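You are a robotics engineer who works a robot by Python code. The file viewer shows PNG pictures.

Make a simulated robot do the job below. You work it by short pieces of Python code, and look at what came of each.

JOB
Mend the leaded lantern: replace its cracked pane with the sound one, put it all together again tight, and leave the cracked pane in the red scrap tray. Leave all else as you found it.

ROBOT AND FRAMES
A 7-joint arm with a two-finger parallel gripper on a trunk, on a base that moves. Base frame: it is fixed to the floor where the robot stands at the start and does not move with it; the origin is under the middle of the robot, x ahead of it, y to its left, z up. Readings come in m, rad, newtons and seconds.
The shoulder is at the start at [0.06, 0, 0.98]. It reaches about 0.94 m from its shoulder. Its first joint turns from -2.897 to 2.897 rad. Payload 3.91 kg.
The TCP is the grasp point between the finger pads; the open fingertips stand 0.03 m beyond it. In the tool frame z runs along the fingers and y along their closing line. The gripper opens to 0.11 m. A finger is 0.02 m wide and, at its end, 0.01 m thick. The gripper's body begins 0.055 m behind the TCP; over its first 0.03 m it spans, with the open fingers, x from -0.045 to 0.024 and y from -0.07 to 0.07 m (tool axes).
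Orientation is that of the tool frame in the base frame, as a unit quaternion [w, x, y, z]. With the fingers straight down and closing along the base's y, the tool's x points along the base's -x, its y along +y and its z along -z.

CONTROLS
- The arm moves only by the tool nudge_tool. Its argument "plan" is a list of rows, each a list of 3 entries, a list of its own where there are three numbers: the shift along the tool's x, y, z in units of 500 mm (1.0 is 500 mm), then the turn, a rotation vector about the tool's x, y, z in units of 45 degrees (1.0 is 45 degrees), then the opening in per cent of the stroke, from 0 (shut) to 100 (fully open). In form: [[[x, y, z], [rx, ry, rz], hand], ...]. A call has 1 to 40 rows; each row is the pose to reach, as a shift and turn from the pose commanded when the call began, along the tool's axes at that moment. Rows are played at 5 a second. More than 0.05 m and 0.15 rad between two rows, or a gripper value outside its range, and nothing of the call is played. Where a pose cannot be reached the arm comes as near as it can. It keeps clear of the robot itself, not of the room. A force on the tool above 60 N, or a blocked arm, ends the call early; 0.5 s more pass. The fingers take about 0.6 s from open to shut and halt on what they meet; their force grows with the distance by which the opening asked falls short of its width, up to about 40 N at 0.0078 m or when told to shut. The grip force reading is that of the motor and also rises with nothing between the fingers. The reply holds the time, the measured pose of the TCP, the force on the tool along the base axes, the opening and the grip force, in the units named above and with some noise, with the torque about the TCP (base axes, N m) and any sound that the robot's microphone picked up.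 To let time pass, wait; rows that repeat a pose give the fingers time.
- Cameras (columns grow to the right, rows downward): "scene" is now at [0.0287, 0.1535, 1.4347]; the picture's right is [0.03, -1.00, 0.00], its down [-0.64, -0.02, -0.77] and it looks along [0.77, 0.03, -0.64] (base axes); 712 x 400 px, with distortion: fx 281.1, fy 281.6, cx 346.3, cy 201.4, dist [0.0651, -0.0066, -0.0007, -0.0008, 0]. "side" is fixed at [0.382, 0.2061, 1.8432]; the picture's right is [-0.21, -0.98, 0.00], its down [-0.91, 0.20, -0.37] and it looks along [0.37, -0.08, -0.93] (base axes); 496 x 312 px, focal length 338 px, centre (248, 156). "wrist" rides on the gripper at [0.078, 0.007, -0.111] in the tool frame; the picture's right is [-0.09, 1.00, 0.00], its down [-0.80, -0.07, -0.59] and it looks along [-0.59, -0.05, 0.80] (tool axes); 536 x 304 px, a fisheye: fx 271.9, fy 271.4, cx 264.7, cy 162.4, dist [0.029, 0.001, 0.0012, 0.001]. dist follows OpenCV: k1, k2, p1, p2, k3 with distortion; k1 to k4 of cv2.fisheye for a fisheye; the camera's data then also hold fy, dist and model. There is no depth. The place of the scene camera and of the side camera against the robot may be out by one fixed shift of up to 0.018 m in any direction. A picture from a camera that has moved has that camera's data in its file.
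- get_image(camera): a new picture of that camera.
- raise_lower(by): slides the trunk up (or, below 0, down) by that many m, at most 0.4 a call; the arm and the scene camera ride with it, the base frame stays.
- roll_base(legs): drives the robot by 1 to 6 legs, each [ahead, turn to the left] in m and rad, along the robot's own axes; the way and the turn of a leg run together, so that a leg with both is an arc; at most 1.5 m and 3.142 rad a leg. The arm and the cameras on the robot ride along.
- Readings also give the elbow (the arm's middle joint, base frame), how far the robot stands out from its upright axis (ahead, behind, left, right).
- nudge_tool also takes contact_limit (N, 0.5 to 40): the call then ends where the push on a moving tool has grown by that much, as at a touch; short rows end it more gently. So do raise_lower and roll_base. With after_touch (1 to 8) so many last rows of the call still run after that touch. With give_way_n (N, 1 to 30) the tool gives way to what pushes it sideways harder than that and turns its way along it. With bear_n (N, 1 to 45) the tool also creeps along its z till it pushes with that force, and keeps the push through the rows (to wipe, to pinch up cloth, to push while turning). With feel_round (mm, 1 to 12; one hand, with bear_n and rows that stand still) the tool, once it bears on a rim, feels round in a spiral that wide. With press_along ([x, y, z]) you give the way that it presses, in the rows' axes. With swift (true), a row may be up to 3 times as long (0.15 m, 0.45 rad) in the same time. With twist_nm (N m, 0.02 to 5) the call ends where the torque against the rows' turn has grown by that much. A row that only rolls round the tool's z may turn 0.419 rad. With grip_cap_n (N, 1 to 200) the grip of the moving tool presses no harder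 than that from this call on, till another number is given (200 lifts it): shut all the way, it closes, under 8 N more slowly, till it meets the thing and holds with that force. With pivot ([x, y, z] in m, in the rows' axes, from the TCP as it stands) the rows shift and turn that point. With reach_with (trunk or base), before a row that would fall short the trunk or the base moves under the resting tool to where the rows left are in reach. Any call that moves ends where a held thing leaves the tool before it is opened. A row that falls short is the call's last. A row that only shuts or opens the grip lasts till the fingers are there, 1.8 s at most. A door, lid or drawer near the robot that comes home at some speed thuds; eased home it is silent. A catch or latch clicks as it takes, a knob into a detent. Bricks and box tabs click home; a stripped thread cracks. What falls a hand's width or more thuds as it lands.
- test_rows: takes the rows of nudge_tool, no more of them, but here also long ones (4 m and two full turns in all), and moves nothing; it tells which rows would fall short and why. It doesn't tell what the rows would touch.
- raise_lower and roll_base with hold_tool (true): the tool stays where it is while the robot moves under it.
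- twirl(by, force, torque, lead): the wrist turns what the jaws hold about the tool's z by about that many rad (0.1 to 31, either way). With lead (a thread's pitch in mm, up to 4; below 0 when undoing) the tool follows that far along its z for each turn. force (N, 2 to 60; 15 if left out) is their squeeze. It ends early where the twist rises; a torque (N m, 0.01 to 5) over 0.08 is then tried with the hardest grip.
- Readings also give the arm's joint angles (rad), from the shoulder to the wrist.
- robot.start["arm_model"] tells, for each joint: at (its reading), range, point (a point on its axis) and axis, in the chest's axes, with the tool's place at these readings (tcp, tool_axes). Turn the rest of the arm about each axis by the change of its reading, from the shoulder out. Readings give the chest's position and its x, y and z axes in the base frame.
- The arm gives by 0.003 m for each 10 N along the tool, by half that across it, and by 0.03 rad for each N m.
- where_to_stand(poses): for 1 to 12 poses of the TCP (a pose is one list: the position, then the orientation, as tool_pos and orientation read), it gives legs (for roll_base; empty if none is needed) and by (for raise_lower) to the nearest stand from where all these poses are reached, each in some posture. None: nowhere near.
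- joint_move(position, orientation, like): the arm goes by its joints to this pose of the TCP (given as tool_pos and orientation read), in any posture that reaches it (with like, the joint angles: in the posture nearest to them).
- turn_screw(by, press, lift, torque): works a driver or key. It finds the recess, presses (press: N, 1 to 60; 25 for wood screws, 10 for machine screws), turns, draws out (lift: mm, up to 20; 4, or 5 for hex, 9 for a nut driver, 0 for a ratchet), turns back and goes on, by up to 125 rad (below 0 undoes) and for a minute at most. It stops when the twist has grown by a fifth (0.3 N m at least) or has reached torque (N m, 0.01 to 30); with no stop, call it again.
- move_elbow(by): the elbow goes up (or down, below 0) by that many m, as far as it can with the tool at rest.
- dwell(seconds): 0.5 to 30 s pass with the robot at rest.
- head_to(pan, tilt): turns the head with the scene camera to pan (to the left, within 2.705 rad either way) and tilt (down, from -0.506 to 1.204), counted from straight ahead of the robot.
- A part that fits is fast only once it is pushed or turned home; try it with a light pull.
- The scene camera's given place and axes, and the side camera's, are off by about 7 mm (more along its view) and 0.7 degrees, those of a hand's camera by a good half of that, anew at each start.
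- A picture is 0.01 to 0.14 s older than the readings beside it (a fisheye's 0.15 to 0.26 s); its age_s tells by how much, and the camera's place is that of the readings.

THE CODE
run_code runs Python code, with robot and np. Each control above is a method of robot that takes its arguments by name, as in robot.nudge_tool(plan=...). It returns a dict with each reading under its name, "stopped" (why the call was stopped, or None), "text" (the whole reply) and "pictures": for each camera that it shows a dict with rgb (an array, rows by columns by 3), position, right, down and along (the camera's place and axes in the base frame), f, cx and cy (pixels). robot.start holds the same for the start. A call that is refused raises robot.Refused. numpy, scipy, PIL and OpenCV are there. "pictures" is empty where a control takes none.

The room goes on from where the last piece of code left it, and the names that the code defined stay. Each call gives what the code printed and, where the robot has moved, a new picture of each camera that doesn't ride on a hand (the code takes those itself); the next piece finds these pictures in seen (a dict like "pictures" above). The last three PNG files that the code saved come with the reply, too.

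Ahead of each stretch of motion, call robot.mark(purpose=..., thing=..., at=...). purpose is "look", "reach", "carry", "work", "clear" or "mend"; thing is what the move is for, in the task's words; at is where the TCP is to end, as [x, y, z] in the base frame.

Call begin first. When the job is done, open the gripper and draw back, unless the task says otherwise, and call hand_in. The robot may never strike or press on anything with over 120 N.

Request:
begin()

```text
The code runs in /workdir/runs/start0.
clock: 0.0
tool_pos: [0.3701, -0.1085, 1.1542]
orientation: [-0.001, -0.001, 1.0, 0.0]
ft_force: [-0.2, 0.3, 0.1]
ft_torque: [0.0, 0.01, 0.0]
opening: 0.11
gripper_force: 0.1
joint angles: [0.253, -0.161, -0.072, 1.845, -0.012, 1.457, -0.321]
elbow: [0.0361, 0.0026, 1.3603]
trunk travel left (down, up): [-0.425, 0.185]
robot x, y, heading: [0.0018, 0.0036, 0.001]
stands out: [0.419, 0.25, 0.258, 0.258]
chest position: [0.0004, -0.0001, 0.9802]
chest axes: [[1.0, 0.0, 0.0], [0.0, 1.0, -0.0001], [0.0, 0.0001, 1.0]]
head pan, tilt: [0.033, 0.695]
at 0 s; pictures: scene, side
```

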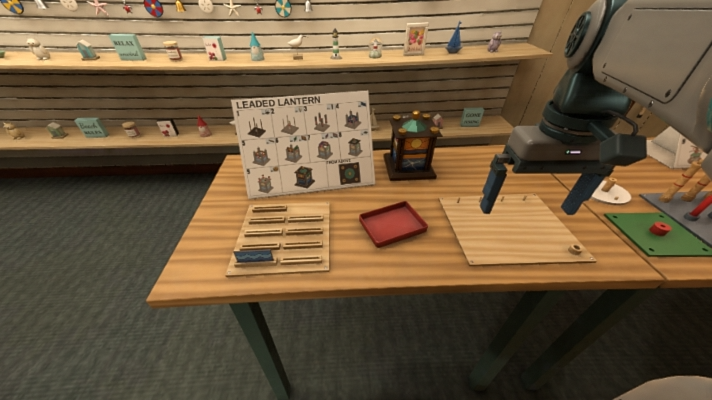

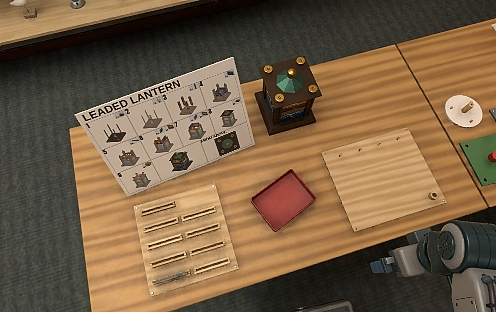

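```python
from PIL import Image
import cv2, json
print(robot.start.keys())
for k,v in robot.start.items():
    if k not in('pictures','text'): print(k, v)
P=robot.start['pictures']
for c,p in P.items():
    print(c,{k:v for k,v in p.items() if k!='rgb'}, p['rgb'].shape)
def crop(img,x0,y0,x1,y1,s,name):
    im=Image.fromarray(img[y0:y1,x0:x1]).resize(((x1-x0)*s,(y1-y0)*s),Image.BICUBIC); im.save(name)
crop(P['scene']['rgb'],220,80,460,210,6,'a.png')
crop(P['side']['rgb'],60,40,340,210,5,'b.png')
w=robot.get_image(camera='wrist')
print(w.keys())
Image.fromarray(w['pictures']['wrist']['rgb']).resize((1072,608),Image.BICUBIC).save('c.png')
print({k:v for k,v in w['pictures']['wrist'].items() if k!='rgb'})
```

```text
dict_keys(['stopped', 'text', 'clock', 'tool_pos', 'orientation', 'ft_force', 'ft_torque', 'opening', 'gripper_force', 'joint angles', 'elbow', 'trunk travel left (down, up)', 'robot x, y, heading', 'stands out', 'chest position', 'chest axes', 'head pan, tilt', 'pictures', 'arm_model'])
stopped None
clock 0.0
tool_pos [0.3701, -0.1085, 1.1542]
orientation [-0.001, -0.001, 1.0, 0.0]
ft_force [-0.2, 0.3, 0.1]
ft_torque [0.0, 0.01, 0.0]
opening 0.11
gripper_force 0.1
joint angles [0.253, -0.161, -0.072, 1.845, -0.012, 1.457, -0.321]
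elbow [0.0361, 0.0026, 1.3603]
trunk travel left (down, up) [-0.425, 0.185]
robot x, y, heading [0.0018, 0.0036, 0.001]
stands out [0.419, 0.25, 0.258, 0.258]
chest position [0.0004, -0.0001, 0.9802]
chest axes [[1.0, 0.0, 0.0], [0.0, 1.0, -0.0001], [0.0, 0.0001, 1.0]]
head pan, tilt [0.033, 0.695]
arm_model {'at': [0.2529, -0.16092, -0.07103, 1.84464, -0.01134, 1.4577, -0.32184], 'range': [[-2.86234, 2.86234], [-1.46608, 2.05949], [-2.56563, 2.56563], [0.03491, 2.56563], [-2.86234, 2.86234], [-2.00713, 2.00713], [-3.00197, 3.00197]], 'point': [[0.06, 0.0, -0.1599], [0.06, -0.0001, 0.0001], [0.0423, 0.0045, 0.1126], [0.0364, 0.0033, 0.3812], [0.1459, -0.0337, 0.4061], [0.3702, -0.1085, 0.3792], [0.3702, -0.1085, 0.3092]], 'axis': [[0.0, 0.0001, -1.0], [0.2503, 0.9682, 0.0001], [-0.1552, 0.0401, 0.9871], [0.3175, 0.9482, 0.0114], [0.9426, -0.3143, -0.113], [0.3163, 0.9487, 0.0001], [-0.0001, 0.0002, -1.0]], 'slides': [False, False, False, False, False, False, False], 'tcp': [0.3702, -0.1085, 0.1742], 'tool_axes': [[-1.0, 0.0, 0.0001], [0.0, 1.0, 0.0002], [-0.0001, 0.0002, -1.0]]}
scene {'position': array([0.0287, 0.1535, 1.4347]), 'right': array([ 3.290e-02, -9.995e-01,  1.000e-04]), 'down': array([-0.6399, -0.0211, -0.7681]), 'along': array([ 0.7677,  0.0252, -0.6403]), 'f': 281.1, 'cx': 346.3, 'cy': 201.4, 'fy': 281.6, 'dist': array([ 0.0651, -0.0066, -0.0007, -0.0008,  0.    ]), 'model': 'radial', 'age_s': 0.042} (400, 712, 3)
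wrist {'position': array([ 0.292 , -0.1006,  1.2662]), 'right': array([8.850e-02, 9.961e-01, 7.000e-04]), 'down': array([ 0.8004, -0.0715,  0.5953]), 'along': array([ 0.593 , -0.0521, -0.8036]), 'f': 271.9, 'cx': 264.7, 'cy': 162.4, 'fy': 271.4, 'dist': array([0.029 , 0.001 , 0.0012, 0.001 ]), 'model': 'fisheye', 'age_s': 0.179} (304, 536, 3)
side {'position': array([0.382 , 0.2061, 1.8432]), 'right': array([-0.213 , -0.9771,  0.    ]), 'down': array([-0.9062,  0.1975, -0.374 ]), 'along': array([ 0.3654, -0.0796, -0.9274]), 'f': 337.9, 'cx': 248.0, 'cy': 156.0, 'age_s': 0.038} (312, 496, 3)
dict_keys(['stopped', 'text', 'taken', 'pictures'])
{'position': array([ 0.292 , -0.1006,  1.2662]), 'right': array([8.850e-02, 9.961e-01, 7.000e-04]), 'down': array([ 0.8004, -0.0715,  0.5953]), 'along': array([ 0.593 , -0.0521, -0.8036]), 'f': 271.9, 'cx': 264.7, 'cy': 162.4, 'fy': 271.4, 'dist': array([0.029 , 0.001 , 0.0012, 0.001 ]), 'model': 'fisheye', 'age_s': 0.179}
at 0 s; pictures: a.png, b.png, c.png
```

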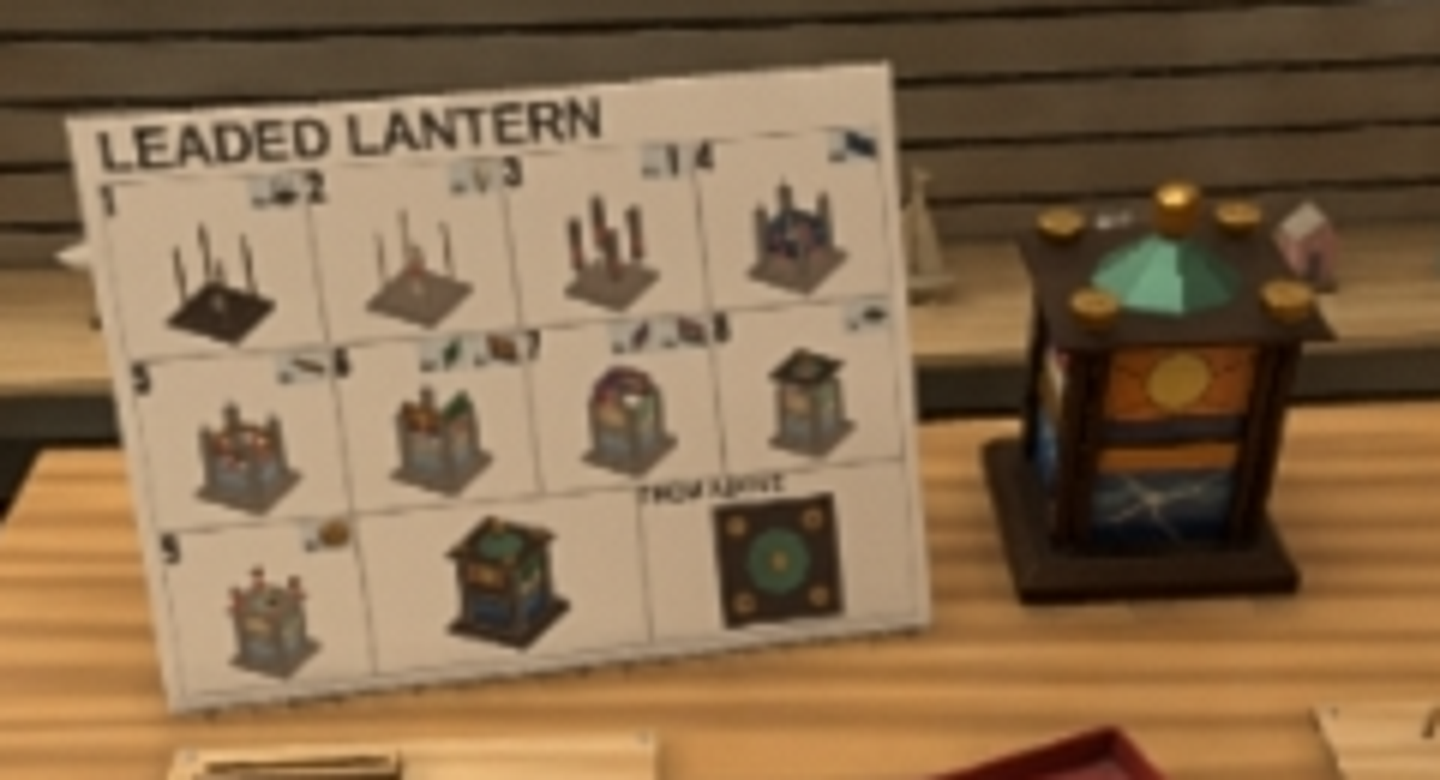

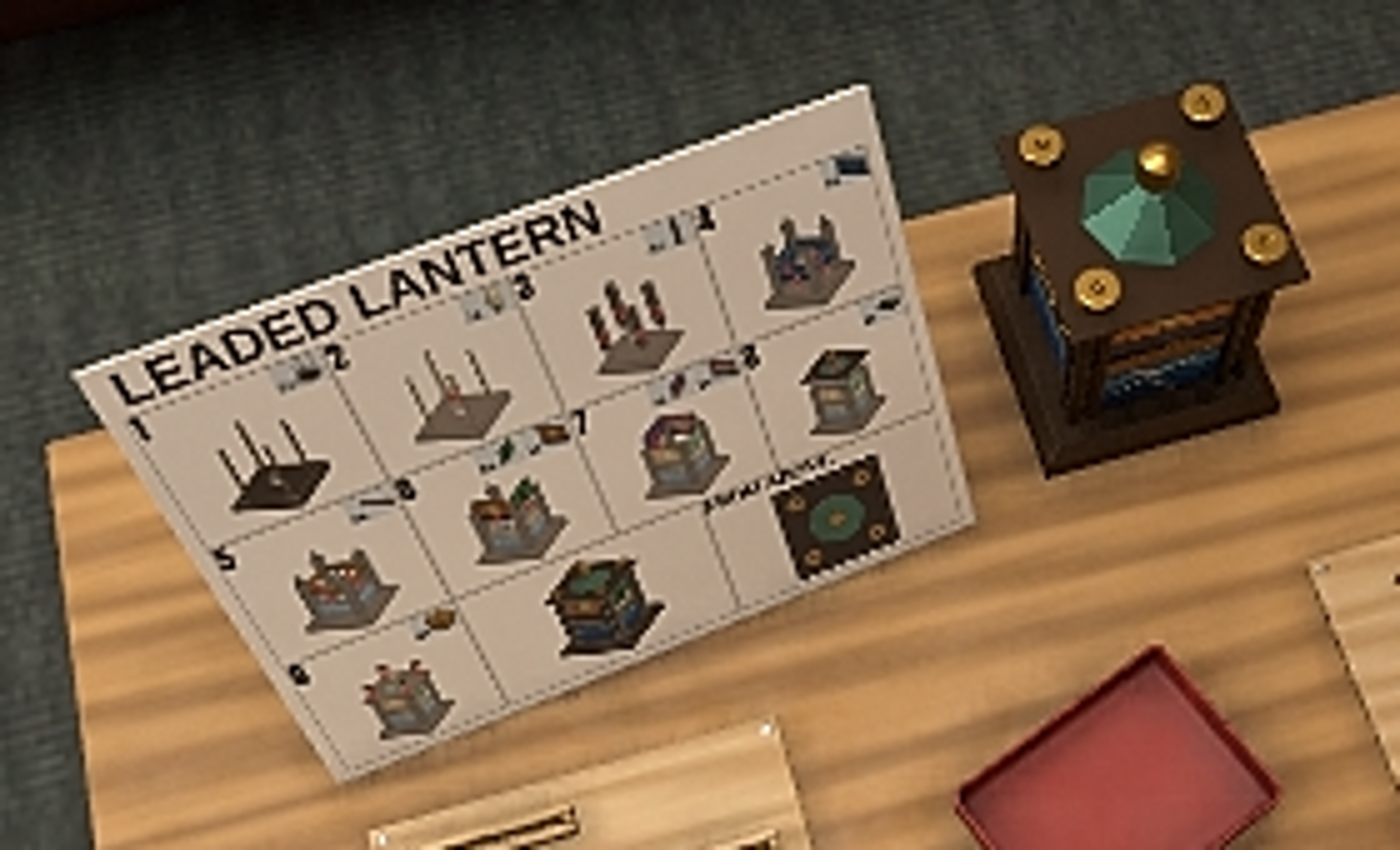

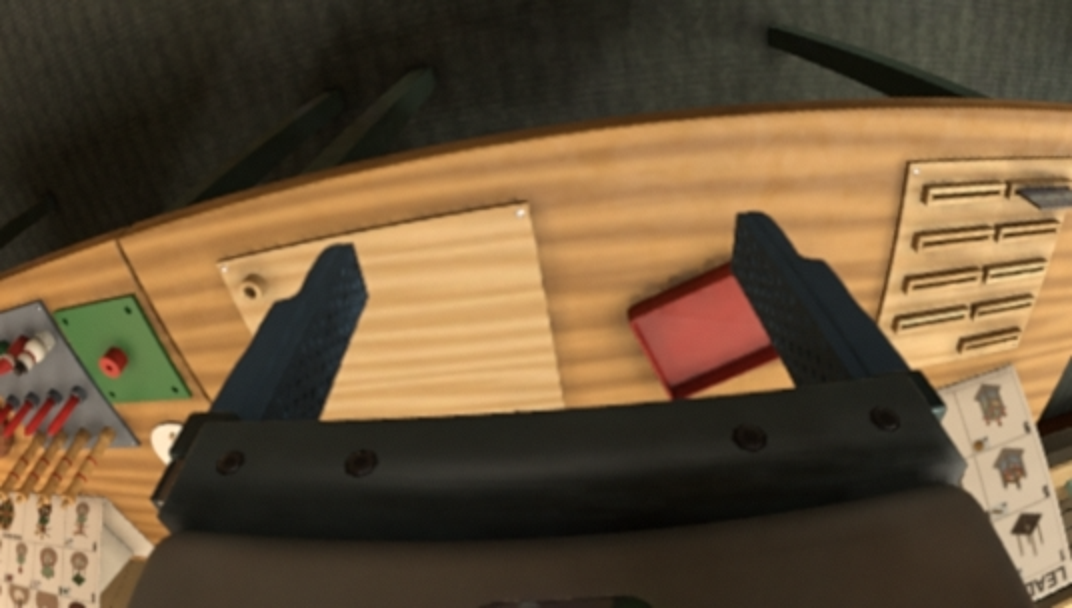

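```python
def grab(cam,n=8):
    acc=None
    for i in range(n):
        p=robot.get_image(camera=cam)['pictures'][cam]
        a=p['rgb'].astype(np.float32)
        acc=a if acc is None else acc+a
    p=dict(p); p['rgb']=np.clip(acc/n+0.5,0,255).astype(np.uint8); p['f32']=acc/n
    return p
def crop(img,x0,y0,x1,y1,s,name,gamma=1.0,grid=None):
    a=img[y0:y1,x0:x1].astype(np.float32)
    a=255*(a/255)**gamma
    a=cv2.resize(a,None,fx=s,fy=s,interpolation=cv2.INTER_CUBIC)
    a=np.ascontiguousarray(np.clip(a,0,255).astype(np.uint8))
    if grid:
        for x in range((x0//grid+1)*grid,x1,grid):
            X=int((x-x0+0.5)*s); cv2.line(a,(X,0),(X,8),(0,255,255),1); cv2.putText(a,str(x),(X-12,20),0,0.4,(0,255,255),1)
        for y in range((y0//grid+1)*grid,y1,grid):
            Y=int((y-y0+0.5)*s); cv2.line(a,(0,Y),(8,Y),(0,255,255),1); cv2.putText(a,str(y),(10,Y+4),0,0.4,(0,255,255),1)
    Image.fromarray(a).save(name)
S0=grab('scene',16); D0=grab('side',16)
crop(S0['f32'],375,100,455,190,12,'a.png',0.7,10)
crop(S0['f32'],215,185,435,285,6,'b.png',0.9,20)
crop(S0['f32'],425,180,625,275,7,'c.png',0.9,20)
```

```text
at 0 s; pictures: a.png, b.png, c.png
```

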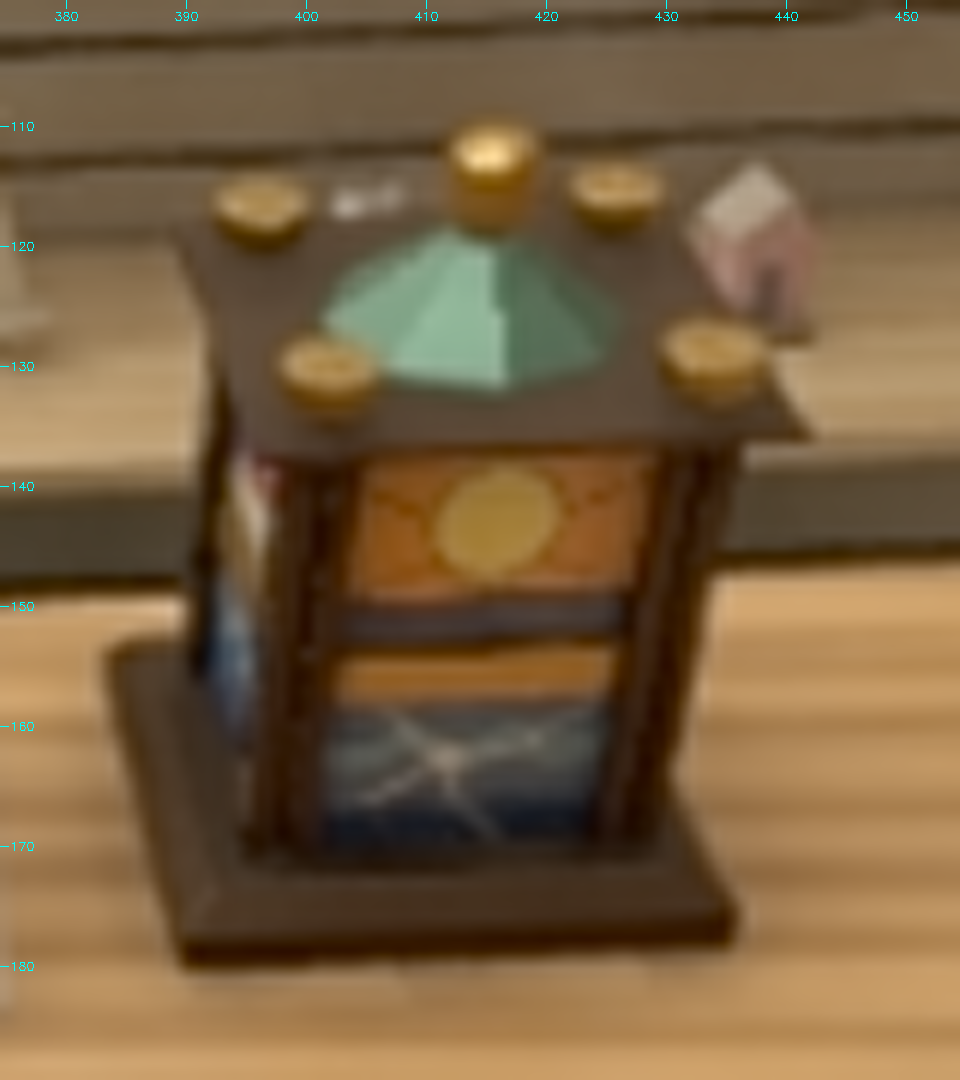

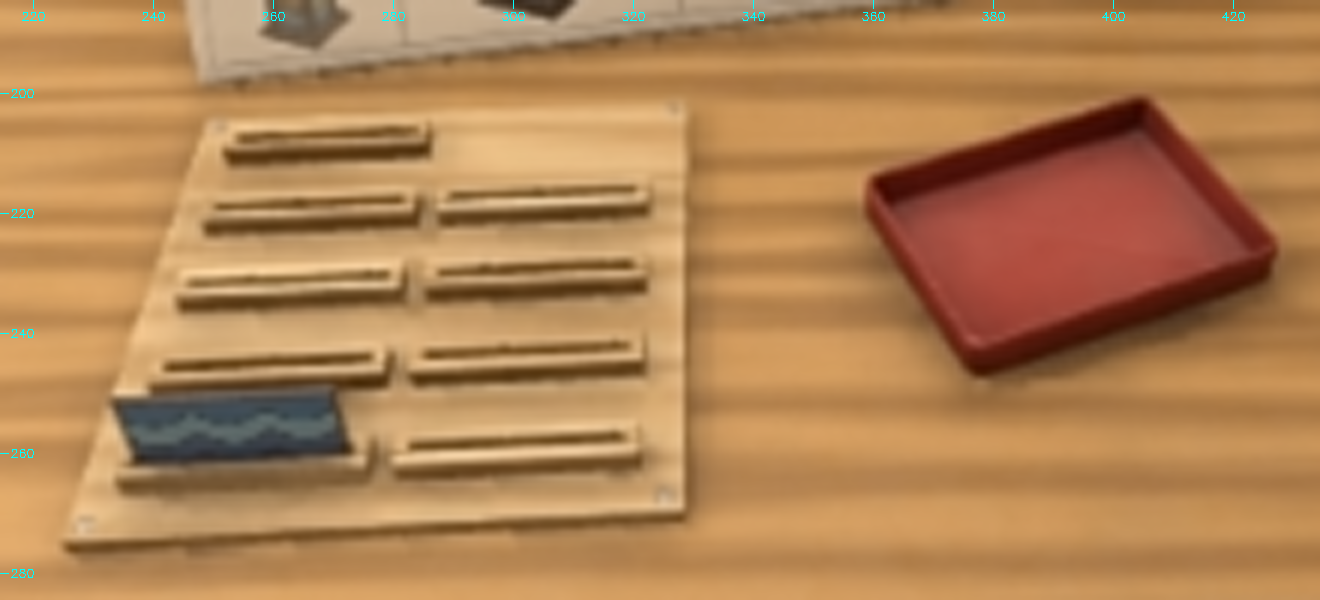

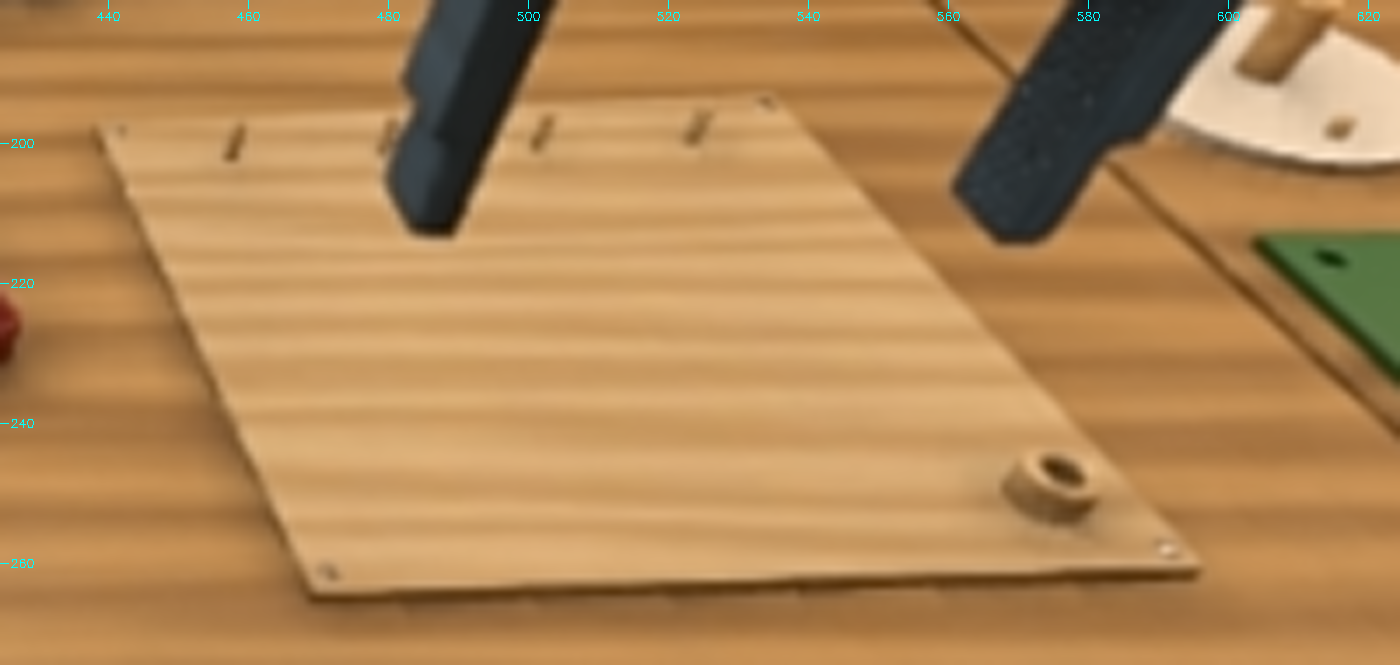

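```python
crop(D0['f32'],245,45,330,140,11,'a.png',0.7,10)
crop(D0['f32'],125,175,255,305,8,'b.png',0.9,10)
crop(D0['f32'],310,115,460,245,8,'c.png',0.9,10)
```

```text
at 0 s; pictures: a.png, b.png, c.png
```

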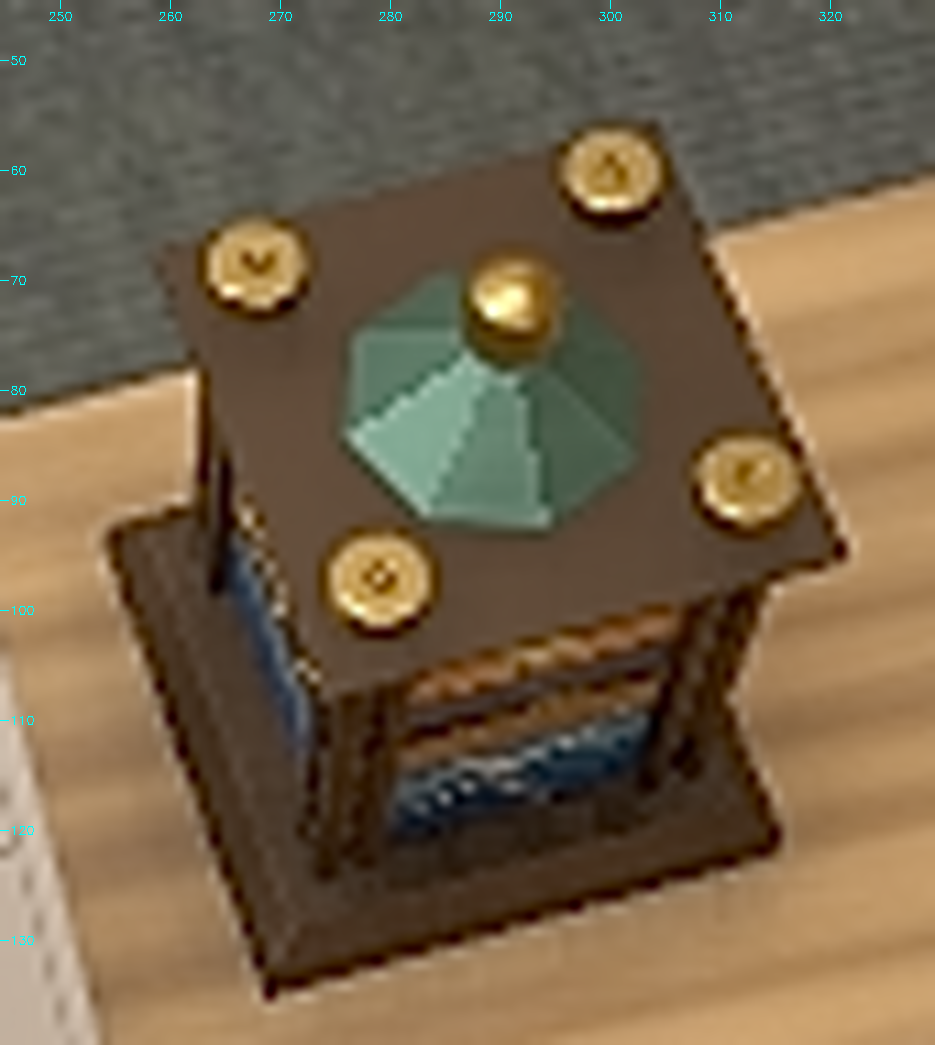

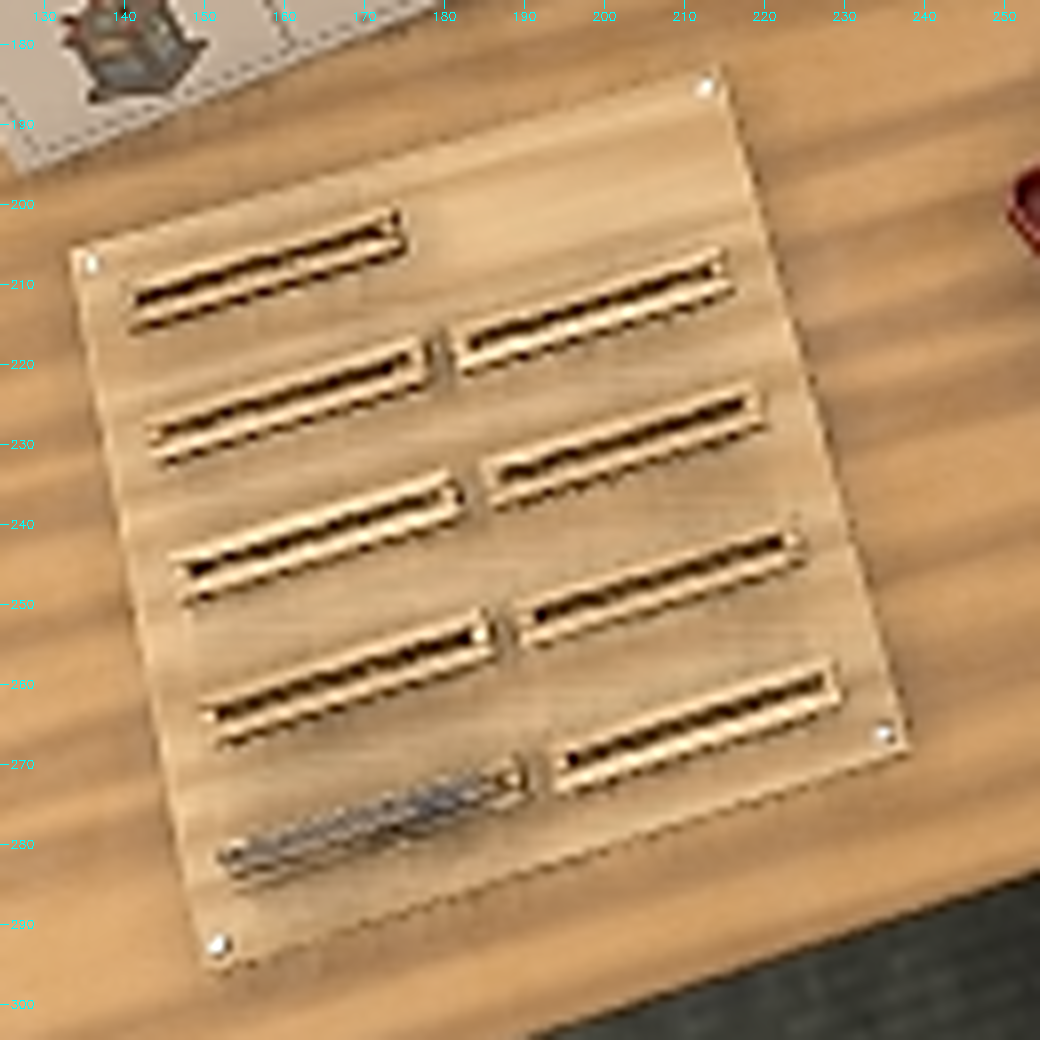

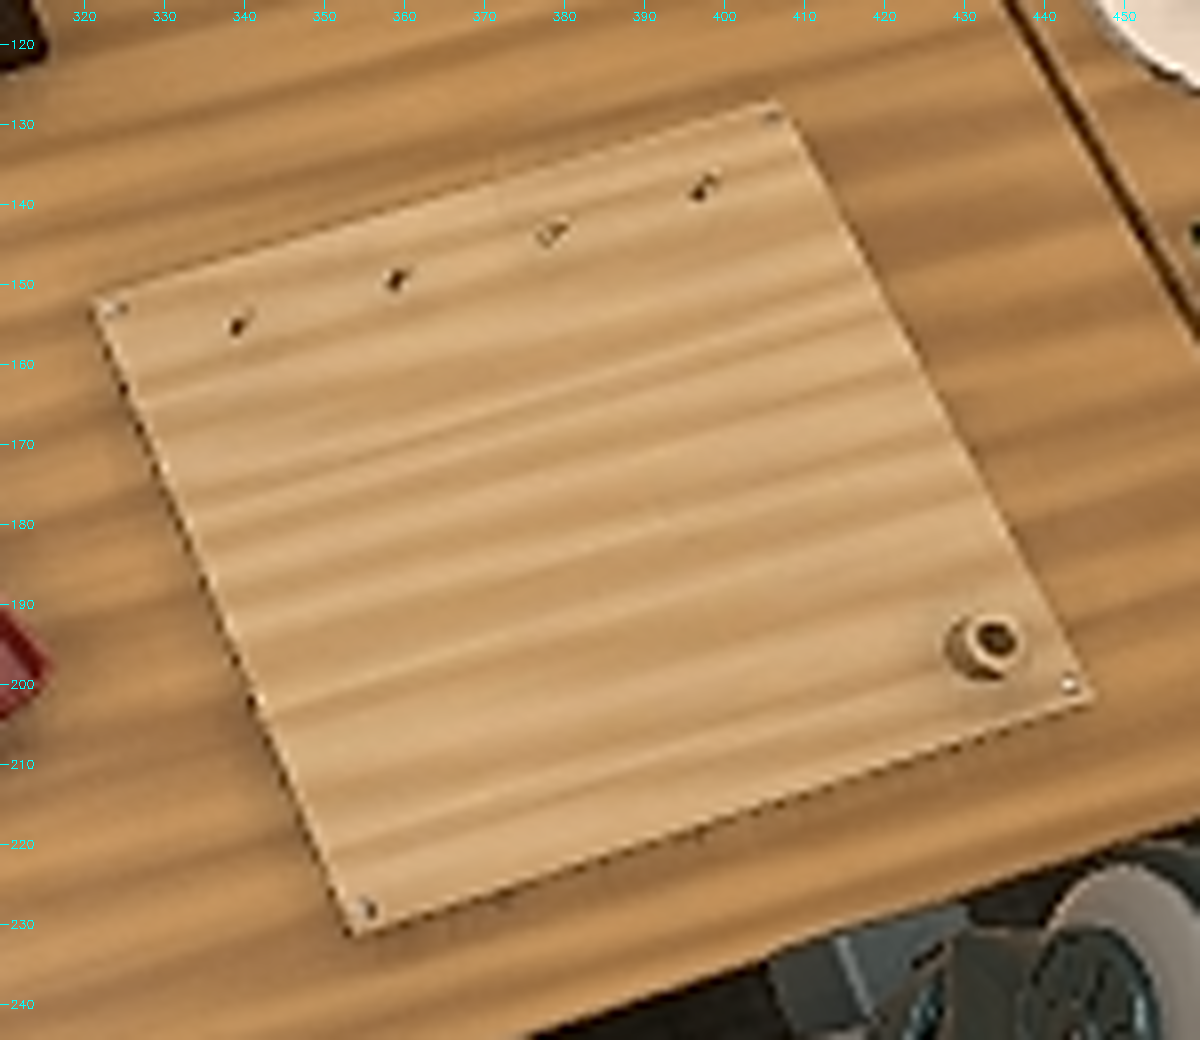

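```python
from scipy.spatial.transform import Rotation as Rot
from scipy.optimize import least_squares
np.set_printoptions(precision=4,suppress=True,linewidth=150)
def camR(p): return np.array([p['right'],p['down'],p['along']]).T
def Kmat(p): return np.array([[p['f'],0,p['cx']],[0,p.get('fy',p['f']),p['cy']],[0,0,1.]])
def ray(p,u,v):
    K=Kmat(p); pt=np.array([[[u,v]]],float)
    m=p.get('model')
    if m=='fisheye': x=cv2.fisheye.undistortPoints(pt,K,np.array(p['dist'],float))[0,0]
    elif m=='radial': x=cv2.undistortPoints(pt,K,np.array(p['dist'],float))[0,0]
    else: x=np.array([(u-p['cx'])/p['f'],(v-p['cy'])/p['f']])
    d=camR(p)@np.array([x[0],x[1],1.]); return np.array(p['position'],float),d/np.linalg.norm(d)
def proj(p,X):
    X=np.atleast_2d(np.array(X,float)); c=(X-p['position'])@camR(p)
    m=p.get('model'); a=c[:,0]/c[:,2]; b=c[:,1]/c[:,2]
    if m=='fisheye':
        r=np.hypot(c[:,0],c[:,1])+1e-12; th=np.arctan2(r,c[:,2]); k=p['dist']
        td=th*(1+k[0]*th**2+k[1]*th**4+k[2]*th**6+k[3]*th**8); a=c[:,0]/r*td; b=c[:,1]/r*td
    elif m=='radial':
        k=p['dist']; r2=a*a+b*b; f=1+k[0]*r2+k[1]*r2**2+k[4]*r2**3
        a,b=a*f+2*k[2]*a*b+k[3]*(r2+2*a*a), b*f+k[2]*(r2+2*b*b)+2*k[3]*a*b
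    return np.stack([p['f']*a+p['cx'],p.get('fy',p['f'])*b+p['cy']],1)
def tri(obs):
    A=np.zeros((3,3));b=np.zeros(3);rs=[]
    for p,u,v in obs:
        o,d=ray(p,u,v);M=np.eye(3)-np.outer(d,d);A+=M;b+=M@o;rs.append((o,M))
    X=np.linalg.solve(A,b); return X,[round(float(np.linalg.norm(M@(X-o)))*1000,1) for o,M in rs]
def onz(p,u,v,z):
    o,d=ray(p,u,v); return o+d*(z-o[2])/d[2]
def cp(x0,y0,s): return lambda X,Y:(x0+X/s-0.5,y0+Y/s-0.5)
sa=cp(375,100,12);sb=cp(215,185,6);sc=cp(425,180,7);da=cp(245,45,11);db=cp(125,175,8);dc=cp(310,115,8)
F0={'nutFL':(sa(328,366),da(380,578)),'nutFR':(sa(714,348),da(746,478)),'nutBL':(sa(262,203),da(256,263)),'nutBR':(sa(617,189),da(611,171)),
'knob':(sa(494,168),da(512,305)),'roofFR':(sa(815,436),da(848,549)),'roofBL':(sa(170,232),da(152,255)),
'baseFLbot':(sa(183,970),da(270,1000)),'baseFRbot':(sa(735,945),da(780,850)),'baseBLtop':(sa(104,652),da(104,532)),
'rackBL':(sb(218,127),db(92,263)),'rackBR':(sb(675,108),db(706,87)),'rackFL':(sb(86,525),db(217,945)),'rackFR':(sb(665,494),db(884,735)),
'boardBL':(sc(119,131),dc(115,310)),'boardBR':(sc(765,102),dc(770,117)),'boardFL':(sc(328,571),dc(366,909)),'boardFR':(sc(1167,549),dc(1070,684)),
'socket':(sc(1062,470),dc(996,639)),'peg1b':(sc(232,158),dc(236,328)),'peg4b':(sc(692,143),dc(699,192))}
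for k,(a,b) in F0.items():
    print(k,*tri([(S0,*a),(D0,*b)]))
```

```text
nutFL [0.8508 0.0121 1.0413] [4.3, 4.3]
nutFR [ 0.8582 -0.0862  1.0432] [5.3, 5.3]
nutBL [0.9488 0.02   1.0428] [4.8, 4.8]
nutBR [ 0.9563 -0.0784  1.0439] [5.7, 5.7]
knob [ 0.9019 -0.0325  1.0725] [4.8, 4.8]
roofFR [ 0.8417 -0.1116  1.0271] [5.5, 5.5]
roofBL [0.9697 0.0423 1.0251] [4.9, 4.9]
baseFLbot [0.8192 0.0365 0.8725] [5.9, 5.9]
baseFRbot [ 0.8334 -0.1208  0.8742] [5.9, 5.9]
baseBLtop [0.9765 0.05   0.8836] [6.4, 6.4]
rackBL [0.6792 0.4736 0.8665] [4.8, 4.8]
rackBR [0.695  0.2407 0.8724] [5.4, 5.4]
rackFL [0.4379 0.455  0.8634] [4.6, 4.6]
rackFR [0.4545 0.2229 0.8694] [4.1, 4.1]
boardBL [ 0.7208 -0.1141  0.8777] [6.0, 6.0]
boardBR [ 0.7415 -0.3912  0.8841] [7.4, 7.4]
boardFL [ 0.4813 -0.1329  0.8756] [5.0, 5.0]
boardFR [ 0.5022 -0.4119  0.8793] [6.8, 6.8]
socket [ 0.5216 -0.3822  0.8957] [6.6, 6.6]
peg1b [ 0.7034 -0.1579  0.8779] [6.5, 6.5]
peg4b [ 0.7188 -0.354   0.8787] [6.9, 6.9]
at 0 s; pictures: none, as the robot has not moved
```

```python
for u,v in [(148,300),(400,289),(660,280),(712,279),(226,156),(500,146)]:
    print(u,v,onz(S0,u,v,0.868))
for u,v in [(191,304),(254,283),(372,245),(460,217),(70,128),(396,44)]:
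    print('side',u,v,onz(D0,u,v,0.868))
def Rdown(yaw):
    # yaw 0: tool x=-X, y=+Y
    return Rot.from_euler('z',yaw).as_matrix()@np.diag([-1.,1,-1])
def quat(R):
    q=Rot.from_matrix(R).as_quat(); return [q[3],q[0],q[1],q[2]]
def pose(p,yaw): return list(map(float,p))+list(map(float,quat(Rdown(yaw))))
ps=[pose([0.956,-0.078,1.065],0),pose([0.949,0.02,1.065],0),pose([0.956,-0.078,1.15],0),pose([0.855,-0.037,0.95],np.pi/2),pose([0.855,-0.037,1.15],np.pi/2),pose([0.48,0.39,0.93],np.pi/2),pose([0.72,-0.354,0.91],0),pose([0.6,-0.25,0.93],0)]
r=robot.where_to_stand(poses=ps); print(r)
crop(D0['f32'],250,200,496,312,5,'a.png',0.7,20)
crop(S0['f32'],130,260,712,400,2,'b.png',0.5,20)
```

```text
148 300 [0.3616 0.593  0.868 ]
400 289 [0.4009 0.0431 0.868 ]
660 280 [ 0.4554 -0.5387  0.868 ]
712 279 [ 0.4646 -0.6484  0.868 ]
226 156 [0.9641 0.6458 0.868 ]
500 146 [ 1.0748 -0.43    0.868 ]
side 191 304 [0.3859 0.3596 0.868 ]
side 254 283 [0.4012 0.1854 0.868 ]
side 372 245 [ 0.4281 -0.161   0.868 ]
side 460 217 [ 0.4488 -0.4379  0.868 ]
side 70 128 [0.9833 0.6617 0.868 ]
side 396 44 [ 1.0769 -0.4894  0.868 ]
{'stopped': None, 'text': 'legs: [[0.45, 0.0], [0.0, 0.262]]\nby: -0.1', 'legs': [[0.45, 0.0], [0.0, 0.262]], 'by': -0.1, 'pictures': {}}
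at 0 s; pictures: scene, side, a.png, b.png
```

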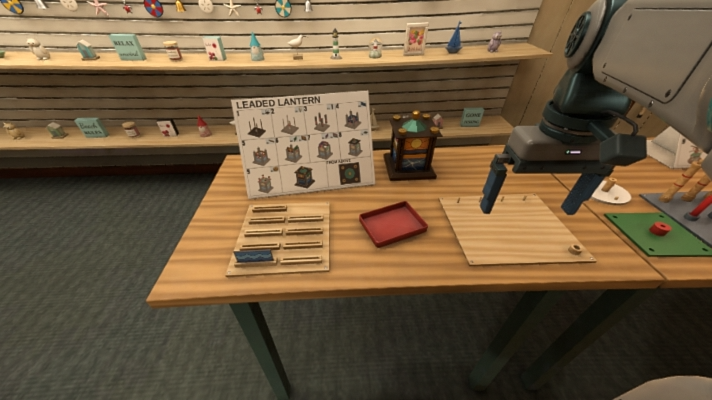

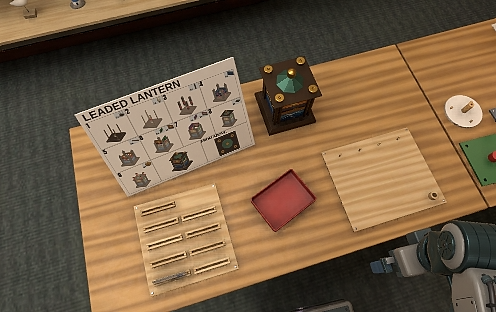

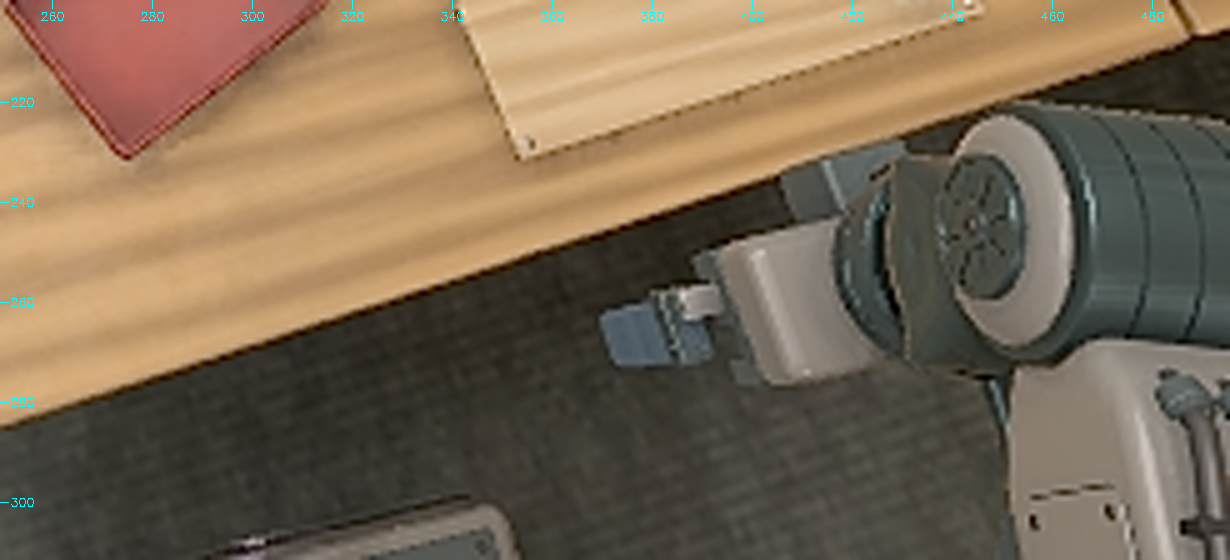

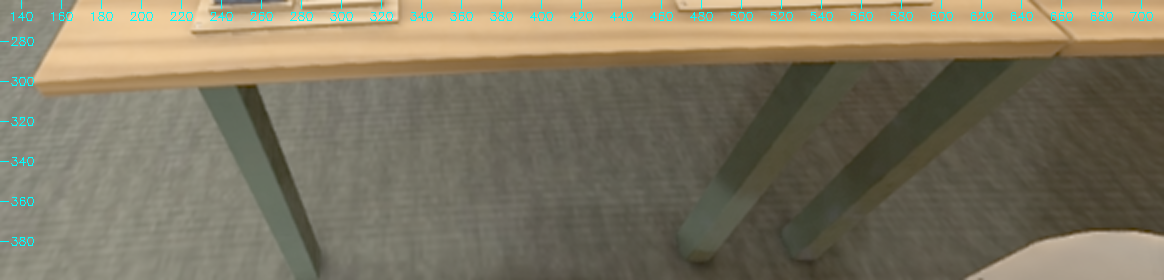

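```python
robot.mark(purpose='look',thing='room between my trunk and the table',at=[0.37,-0.1085,1.154])
r=robot.head_to(pan=-0.75,tilt=1.2)
print(r['text'])
S1=grab('scene',6)
crop(S1['f32'],0,0,712,400,2,'a.png',0.6,40)
print({k:v for k,v in S1.items() if k not in('rgb','f32')})
```

```text
clock: 1.5
tool_pos: [0.3701, -0.1084, 1.1542]
orientation: [-0.001, -0.001, 1.0, 0.0]
ft_force: [-0.5, -0.9, -0.2]
ft_torque: [0.02, 0.0, -0.01]
opening: 0.11
gripper_force: 0.1
joint angles: [0.253, -0.161, -0.072, 1.845, -0.012, 1.457, -0.321]
elbow: [0.0361, 0.0026, 1.3603]
trunk travel left (down, up): [-0.425, 0.185]
robot x, y, heading: [0.0018, 0.0036, 0.001]
stands out: [0.419, 0.25, 0.258, 0.258]
chest position: [0.0004, -0.0001, 0.9802]
chest axes: [[1.0, 0.0, 0.0], [0.0, 1.0, -0.0001], [0.0, 0.0001, 1.0]]
head pan, tilt: [-0.749, 1.199]
{'position': array([-0.0285,  0.1056,  1.3907]), 'right': array([-0.6805, -0.7328,  0.    ]), 'down': array([-0.6829,  0.6341, -0.3628]), 'along': array([ 0.2658, -0.2469, -0.9319]), 'f': 281.1, 'cx': 346.3, 'cy': 201.4, 'fy': 281.6, 'dist': array([ 0.0651, -0.0066, -0.0007, -0.0008,  0.    ]), 'model': 'radial', 'age_s': 0.027}
at 2 s; pictures: scene, side, a.png
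```

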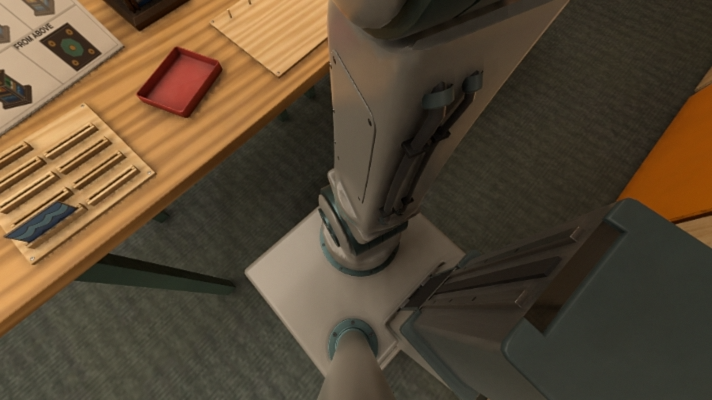

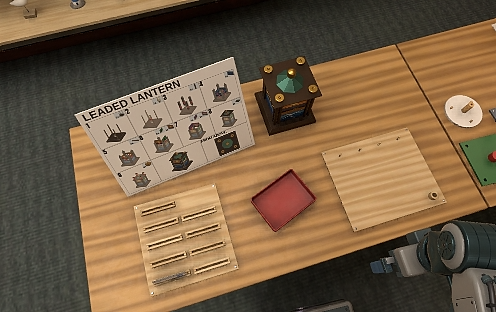

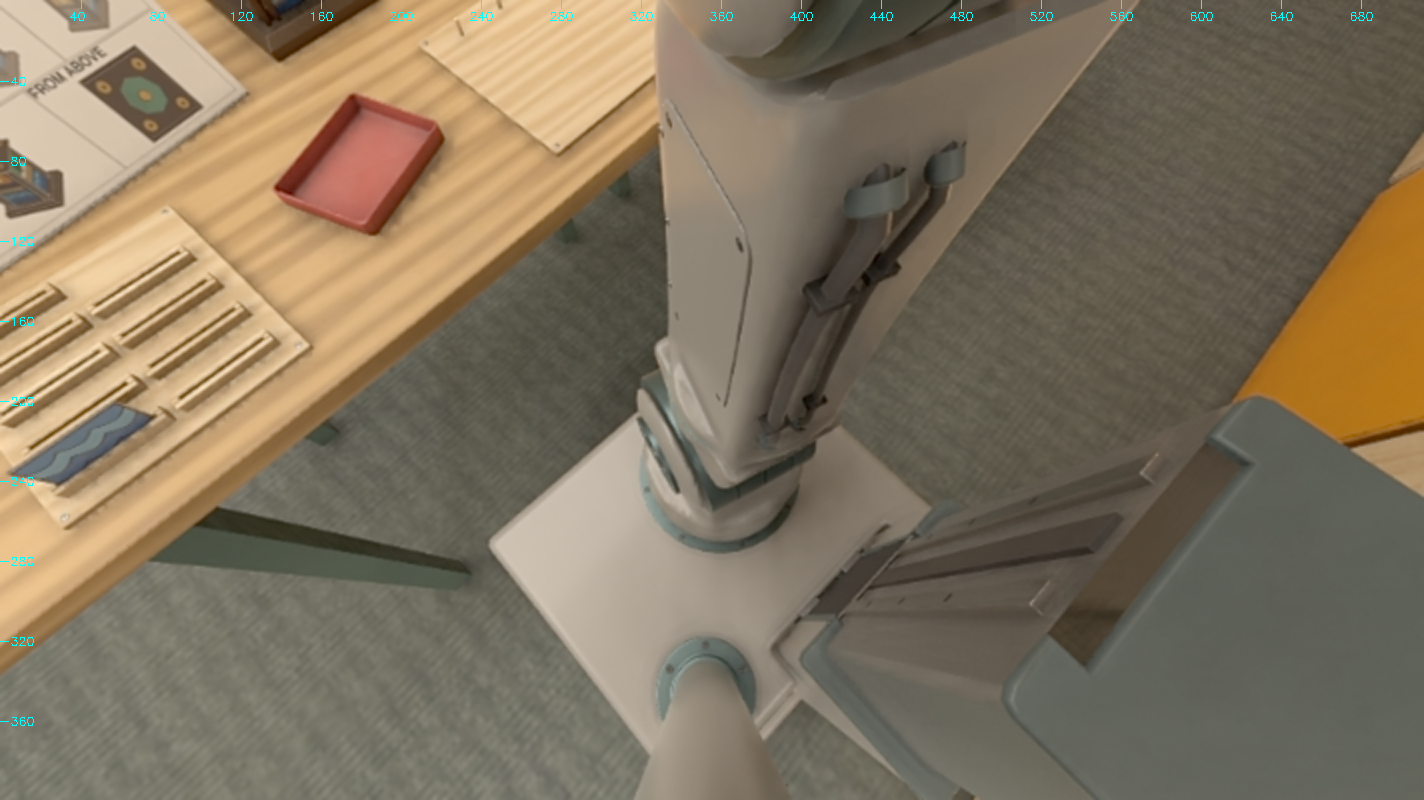

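```python
for n,u,v,z in [('FL',245,272,0.82),('front',318,211,0.82),('right',420,214,0.82),('rightback',465,253,0.82),('armflange',360,276,0.82),('left',324,375,0.82),('legL',234,288,0),('legR',285,120,0),('legR2',310,96,0),('edge',0,330,0.868),('edge',150,210,0.868),('edge',327,55,0.868)]:
    print(n,onz(S1,u,v,z))
print(onz(S0,478,389,0),onz(S0,530,388,0))
for z in (0.82,0.87,0.9): print([onz(S0,u,v,z) for u,v in [(620,396),(660,379),(700,377)]])
print([onz(D0,u,v,0.82) for u,v in [(300,308),(345,299),(352,308)]])
```

```text
FL [0.1607 0.2011 0.82  ]
front [0.1595 0.014  0.82  ]
right [ 0.0062 -0.1412  0.82  ]
rightback [-0.1097 -0.1449  0.82  ]
armflange [0.0007 0.0416 0.82  ]
left [-0.0749  0.2009  0.82  ]
legL [ 0.4073  0.4169 -0.    ]
legR [ 0.9933 -0.3482  0.    ]
legR2 [ 1.0274 -0.5712  0.    ]
edge [0.333 0.517 0.868]
edge [0.3633 0.2547 0.868 ]
edge [ 0.4338 -0.2595  0.868 ]
[ 0.4978 -0.404   0.    ] [ 0.5153 -0.6272  0.    ]
[array([ 0.2359, -0.3329,  0.82  ]), array([ 0.269 , -0.4237,  0.82  ]), array([ 0.2778, -0.497 ,  0.82  ])]
[array([ 0.219 , -0.2933,  0.87  ]), array([ 0.2494, -0.3767,  0.87  ]), array([ 0.2576, -0.4441,  0.87  ])]
[array([ 0.2089, -0.2696,  0.9   ]), array([ 0.2377, -0.3485,  0.9   ]), array([ 0.2454, -0.4124,  0.9   ])]
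[array([0.3119, 0.0743, 0.82  ]), array([ 0.3073, -0.0545,  0.82  ]), array([ 0.2813, -0.0661,  0.82  ])]
at 2 s; pictures: none, as the robot has not moved
```

```python
AM=robot.start['arm_model']
def fk(q):
    R=np.eye(3);t=np.zeros(3);pts=[]
    for i in range(7):
        p=np.array(AM['point'][i]);a=np.array(AM['axis'][i]);a=a/np.linalg.norm(a)
        pts.append(R@p+t)
        Ri=Rot.from_rotvec(a*(q[i]-AM['at'][i])).as_matrix()
        t=R@(p-Ri@p)+t; R=R@Ri
    return R@np.array(AM['tcp'])+t, R@np.array(AM['tool_axes']).T, pts
rng=np.array(AM['range'])
def ik(p,R,q0):
    def f(q):
        P,Rr,_=fk(q); return np.r_[(P-p)*10,Rot.from_matrix(Rr@R.T).as_rotvec(),0.003*(q-q0)]
    s=least_squares(f,np.clip(q0,rng[:,0]+1e-3,rng[:,1]-1e-3),bounds=(rng[:,0],rng[:,1])); return s.x,np.linalg.norm(f(s.x)[:3])/10
print('sheet TR',tri([(S0,368.2,90.3),(D0,233.2,57)]),'TL',tri([(S0,230.8,99.5),(D0,74,114)]),'BR',tri([(S0,374.5,184),(D0,254.5,144.2)]))
for d,h in [(0.22,0.16),(0.25,0.16),(0.28,0.16)]:
    print(d,h)
    for p,y in [([0.956,-0.078,1.06],0),([0.956,-0.078,1.13],0),([0.855,-0.037,0.95],np.pi/2),([0.855,-0.037,1.17],-np.pi/2),([0.48,0.39,0.93],np.pi/2),([0.48,0.39,0.93],-np.pi/2),([0.72,-0.354,0.91],0),([0.6,0.05,0.92],0)]:
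        q0=np.array(AM['at']); q0[0]=-np.arctan2(p[1],p[0]-d-0.06); q0[6]=-y
        q,e=ik(np.array(p)-[d,0,0.98+h],Rdown(y),q0); print('  ',p,round(y,2),q.round(2),round(e,4))
```

```text
sheet TR (array([0.941 , 0.1189, 1.1297]), [4.6, 4.6]) TL (array([0.8641, 0.5286, 1.1219]), [4.2, 4.2]) BR (array([0.8007, 0.0886, 0.8694]), [5.3, 5.3])
0.22 0.16
   [0.956, -0.078, 1.06] 0 [ 0.11  0.96 -0.01  0.89  0.01  1.29 -0.12] 0.0
   [0.956, -0.078, 1.13] 0 [ 0.11  0.94 -0.01  0.74  0.01  1.46 -0.12] 0.0
   [0.855, -0.037, 0.95] 1.57 [ 0.06  0.81 -0.    1.54  0.    0.79 -1.64] 0.0
   [0.855, -0.037, 1.17] -1.57 [ 0.05  0.55 -0.02  1.33  0.01  1.27  1.5 ] 0.0
   [0.48, 0.39, 0.93] 1.57 [-1.34  0.63 -0.3   2.07  0.37  0.49 -0.8 ] 0.0
   [0.48, 0.39, 0.93] -1.57 [-1.34  0.63 -0.3   2.07  0.37  0.49  2.34] 0.0
   [0.72, -0.354, 0.91] 0 [ 0.78  0.86  0.14  1.59 -0.17  0.7  -0.55] 0.0
   [0.6, 0.05, 0.92] 0 [-0.19  0.49 -0.04  2.44  0.08  0.22  0.08] 0.0
0.25 0.16
   [0.956, -0.078, 1.06] 0 [ 0.12  0.86 -0.    1.1   0.    1.19 -0.12] 0.0
   [0.956, -0.078, 1.13] 0 [ 0.12  0.81 -0.01  0.98  0.01  1.35 -0.12] 0.0
   [0.855, -0.037, 0.95] 1.57 [ 0.07  0.75 -0.    1.67  0.    0.72 -1.64] 0.0
   [0.855, -0.037, 1.17] -1.57 [ 0.05  0.47 -0.02  1.46  0.01  1.21  1.5 ] 0.0
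   [0.48, 0.39, 0.93] 1.57 [-1.42  0.61 -0.31  2.11  0.4   0.47 -0.77] 0.0
   [0.48, 0.39, 0.93] -1.57 [-1.42  0.61 -0.31  2.11  0.4   0.47  2.38] 0.0
   [0.72, -0.354, 0.91] 0 [ 0.83  0.82  0.16  1.69 -0.19  0.65 -0.56] 0.0
   [0.6, 0.05, 0.92] 0 [-0.2   0.46 -0.03  2.53  0.09  0.16  0.08] 0.0
0.28 0.16
   [0.956, -0.078, 1.06] 0 [ 0.13  0.77 -0.    1.27  0.    1.11 -0.13] 0.0
   [0.956, -0.078, 1.13] 0 [ 0.12  0.71 -0.01  1.17  0.    1.27 -0.13] 0.0
   [0.855, -0.037, 0.95] 1.57 [ 0.07  0.69  0.    1.79 -0.    0.66 -1.64] 0.0
   [0.855, -0.037, 1.17] -1.57 [ 0.06  0.39 -0.02  1.58  0.01  1.17  1.49] 0.0
   [0.48, 0.39, 0.93] 1.57 [-1.5   0.6  -0.33  2.15  0.42  0.45 -0.73] 0.0
   [0.48, 0.39, 0.93] -1.57 [-1.5   0.6  -0.33  2.15  0.42  0.45  2.41] 0.0
   [0.72, -0.354, 0.91] 0 [ 0.88  0.78  0.17  1.78 -0.22  0.6  -0.58] 0.0
   [0.6, 0.05, 0.92] 0 [-0.21  0.45 -0.02  2.57  0.05  0.19  0.14] 0.0031
at 2 s; pictures: none, as the robot has not moved
```

```python
robot.mark(purpose='reach',thing='leaded lantern',at=[0.59,-0.1085,1.314])
r=robot.head_to(pan=-0.12,tilt=0.92)
r=robot.raise_lower(by=0.16); print(r['stopped'],r['tool_pos'])
r=robot.roll_base(legs=[[0.22,0.0]]); print(r['text'])
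S2=grab('scene',12); D2=grab('side',8); W2=grab('wrist',8)
crop(S2['f32'],0,0,712,400,2,'a.png',0.8,40)
crop(W2['f32'],0,0,536,304,2,'b.png',0.8,40)
print({k:v for k,v in S2.items() if k not in('rgb','f32')})
```

```text
None [0.3711, -0.1087, 1.3126]
clock: 7.3
tool_pos: [0.5874, -0.1081, 1.3136]
orientation: [-0.002, -0.002, 1.0, 0.0]
ft_force: [0.7, 0.7, 0.0]
ft_torque: [-0.01, 0.0, 0.04]
opening: 0.11
gripper_force: 0.0
joint angles: [0.253, -0.161, -0.072, 1.838, -0.012, 1.466, -0.321]
elbow: [0.2504, -0.0002, 1.5191]
trunk travel left (down, up): [-0.582, 0.028]
robot x, y, heading: [0.2172, -0.0015, 0.001]
stands out: [0.42, 0.25, 0.258, 0.258]
chest position: [0.216, -0.0004, 1.1369]
chest axes: [[1.0, 0.0013, -0.0005], [-0.0013, 1.0, 0.0], [0.0005, 0.0001, 1.0]]
head pan, tilt: [-0.122, 0.918]
{'position': array([0.2292, 0.1392, 1.57  ]), 'right': array([-0.1198, -0.9928,  0.0001]), 'down': array([-0.7893,  0.0951, -0.6066]), 'along': array([ 0.6022, -0.0727, -0.795 ]), 'f': 281.1, 'cx': 346.3, 'cy': 201.4, 'fy': 281.6, 'dist': array([ 0.0651, -0.0066, -0.0007, -0.0008,  0.    ]), 'model': 'radial', 'age_s': 0.034}
at 7 s; pictures: scene, side, a.png, b.png
```

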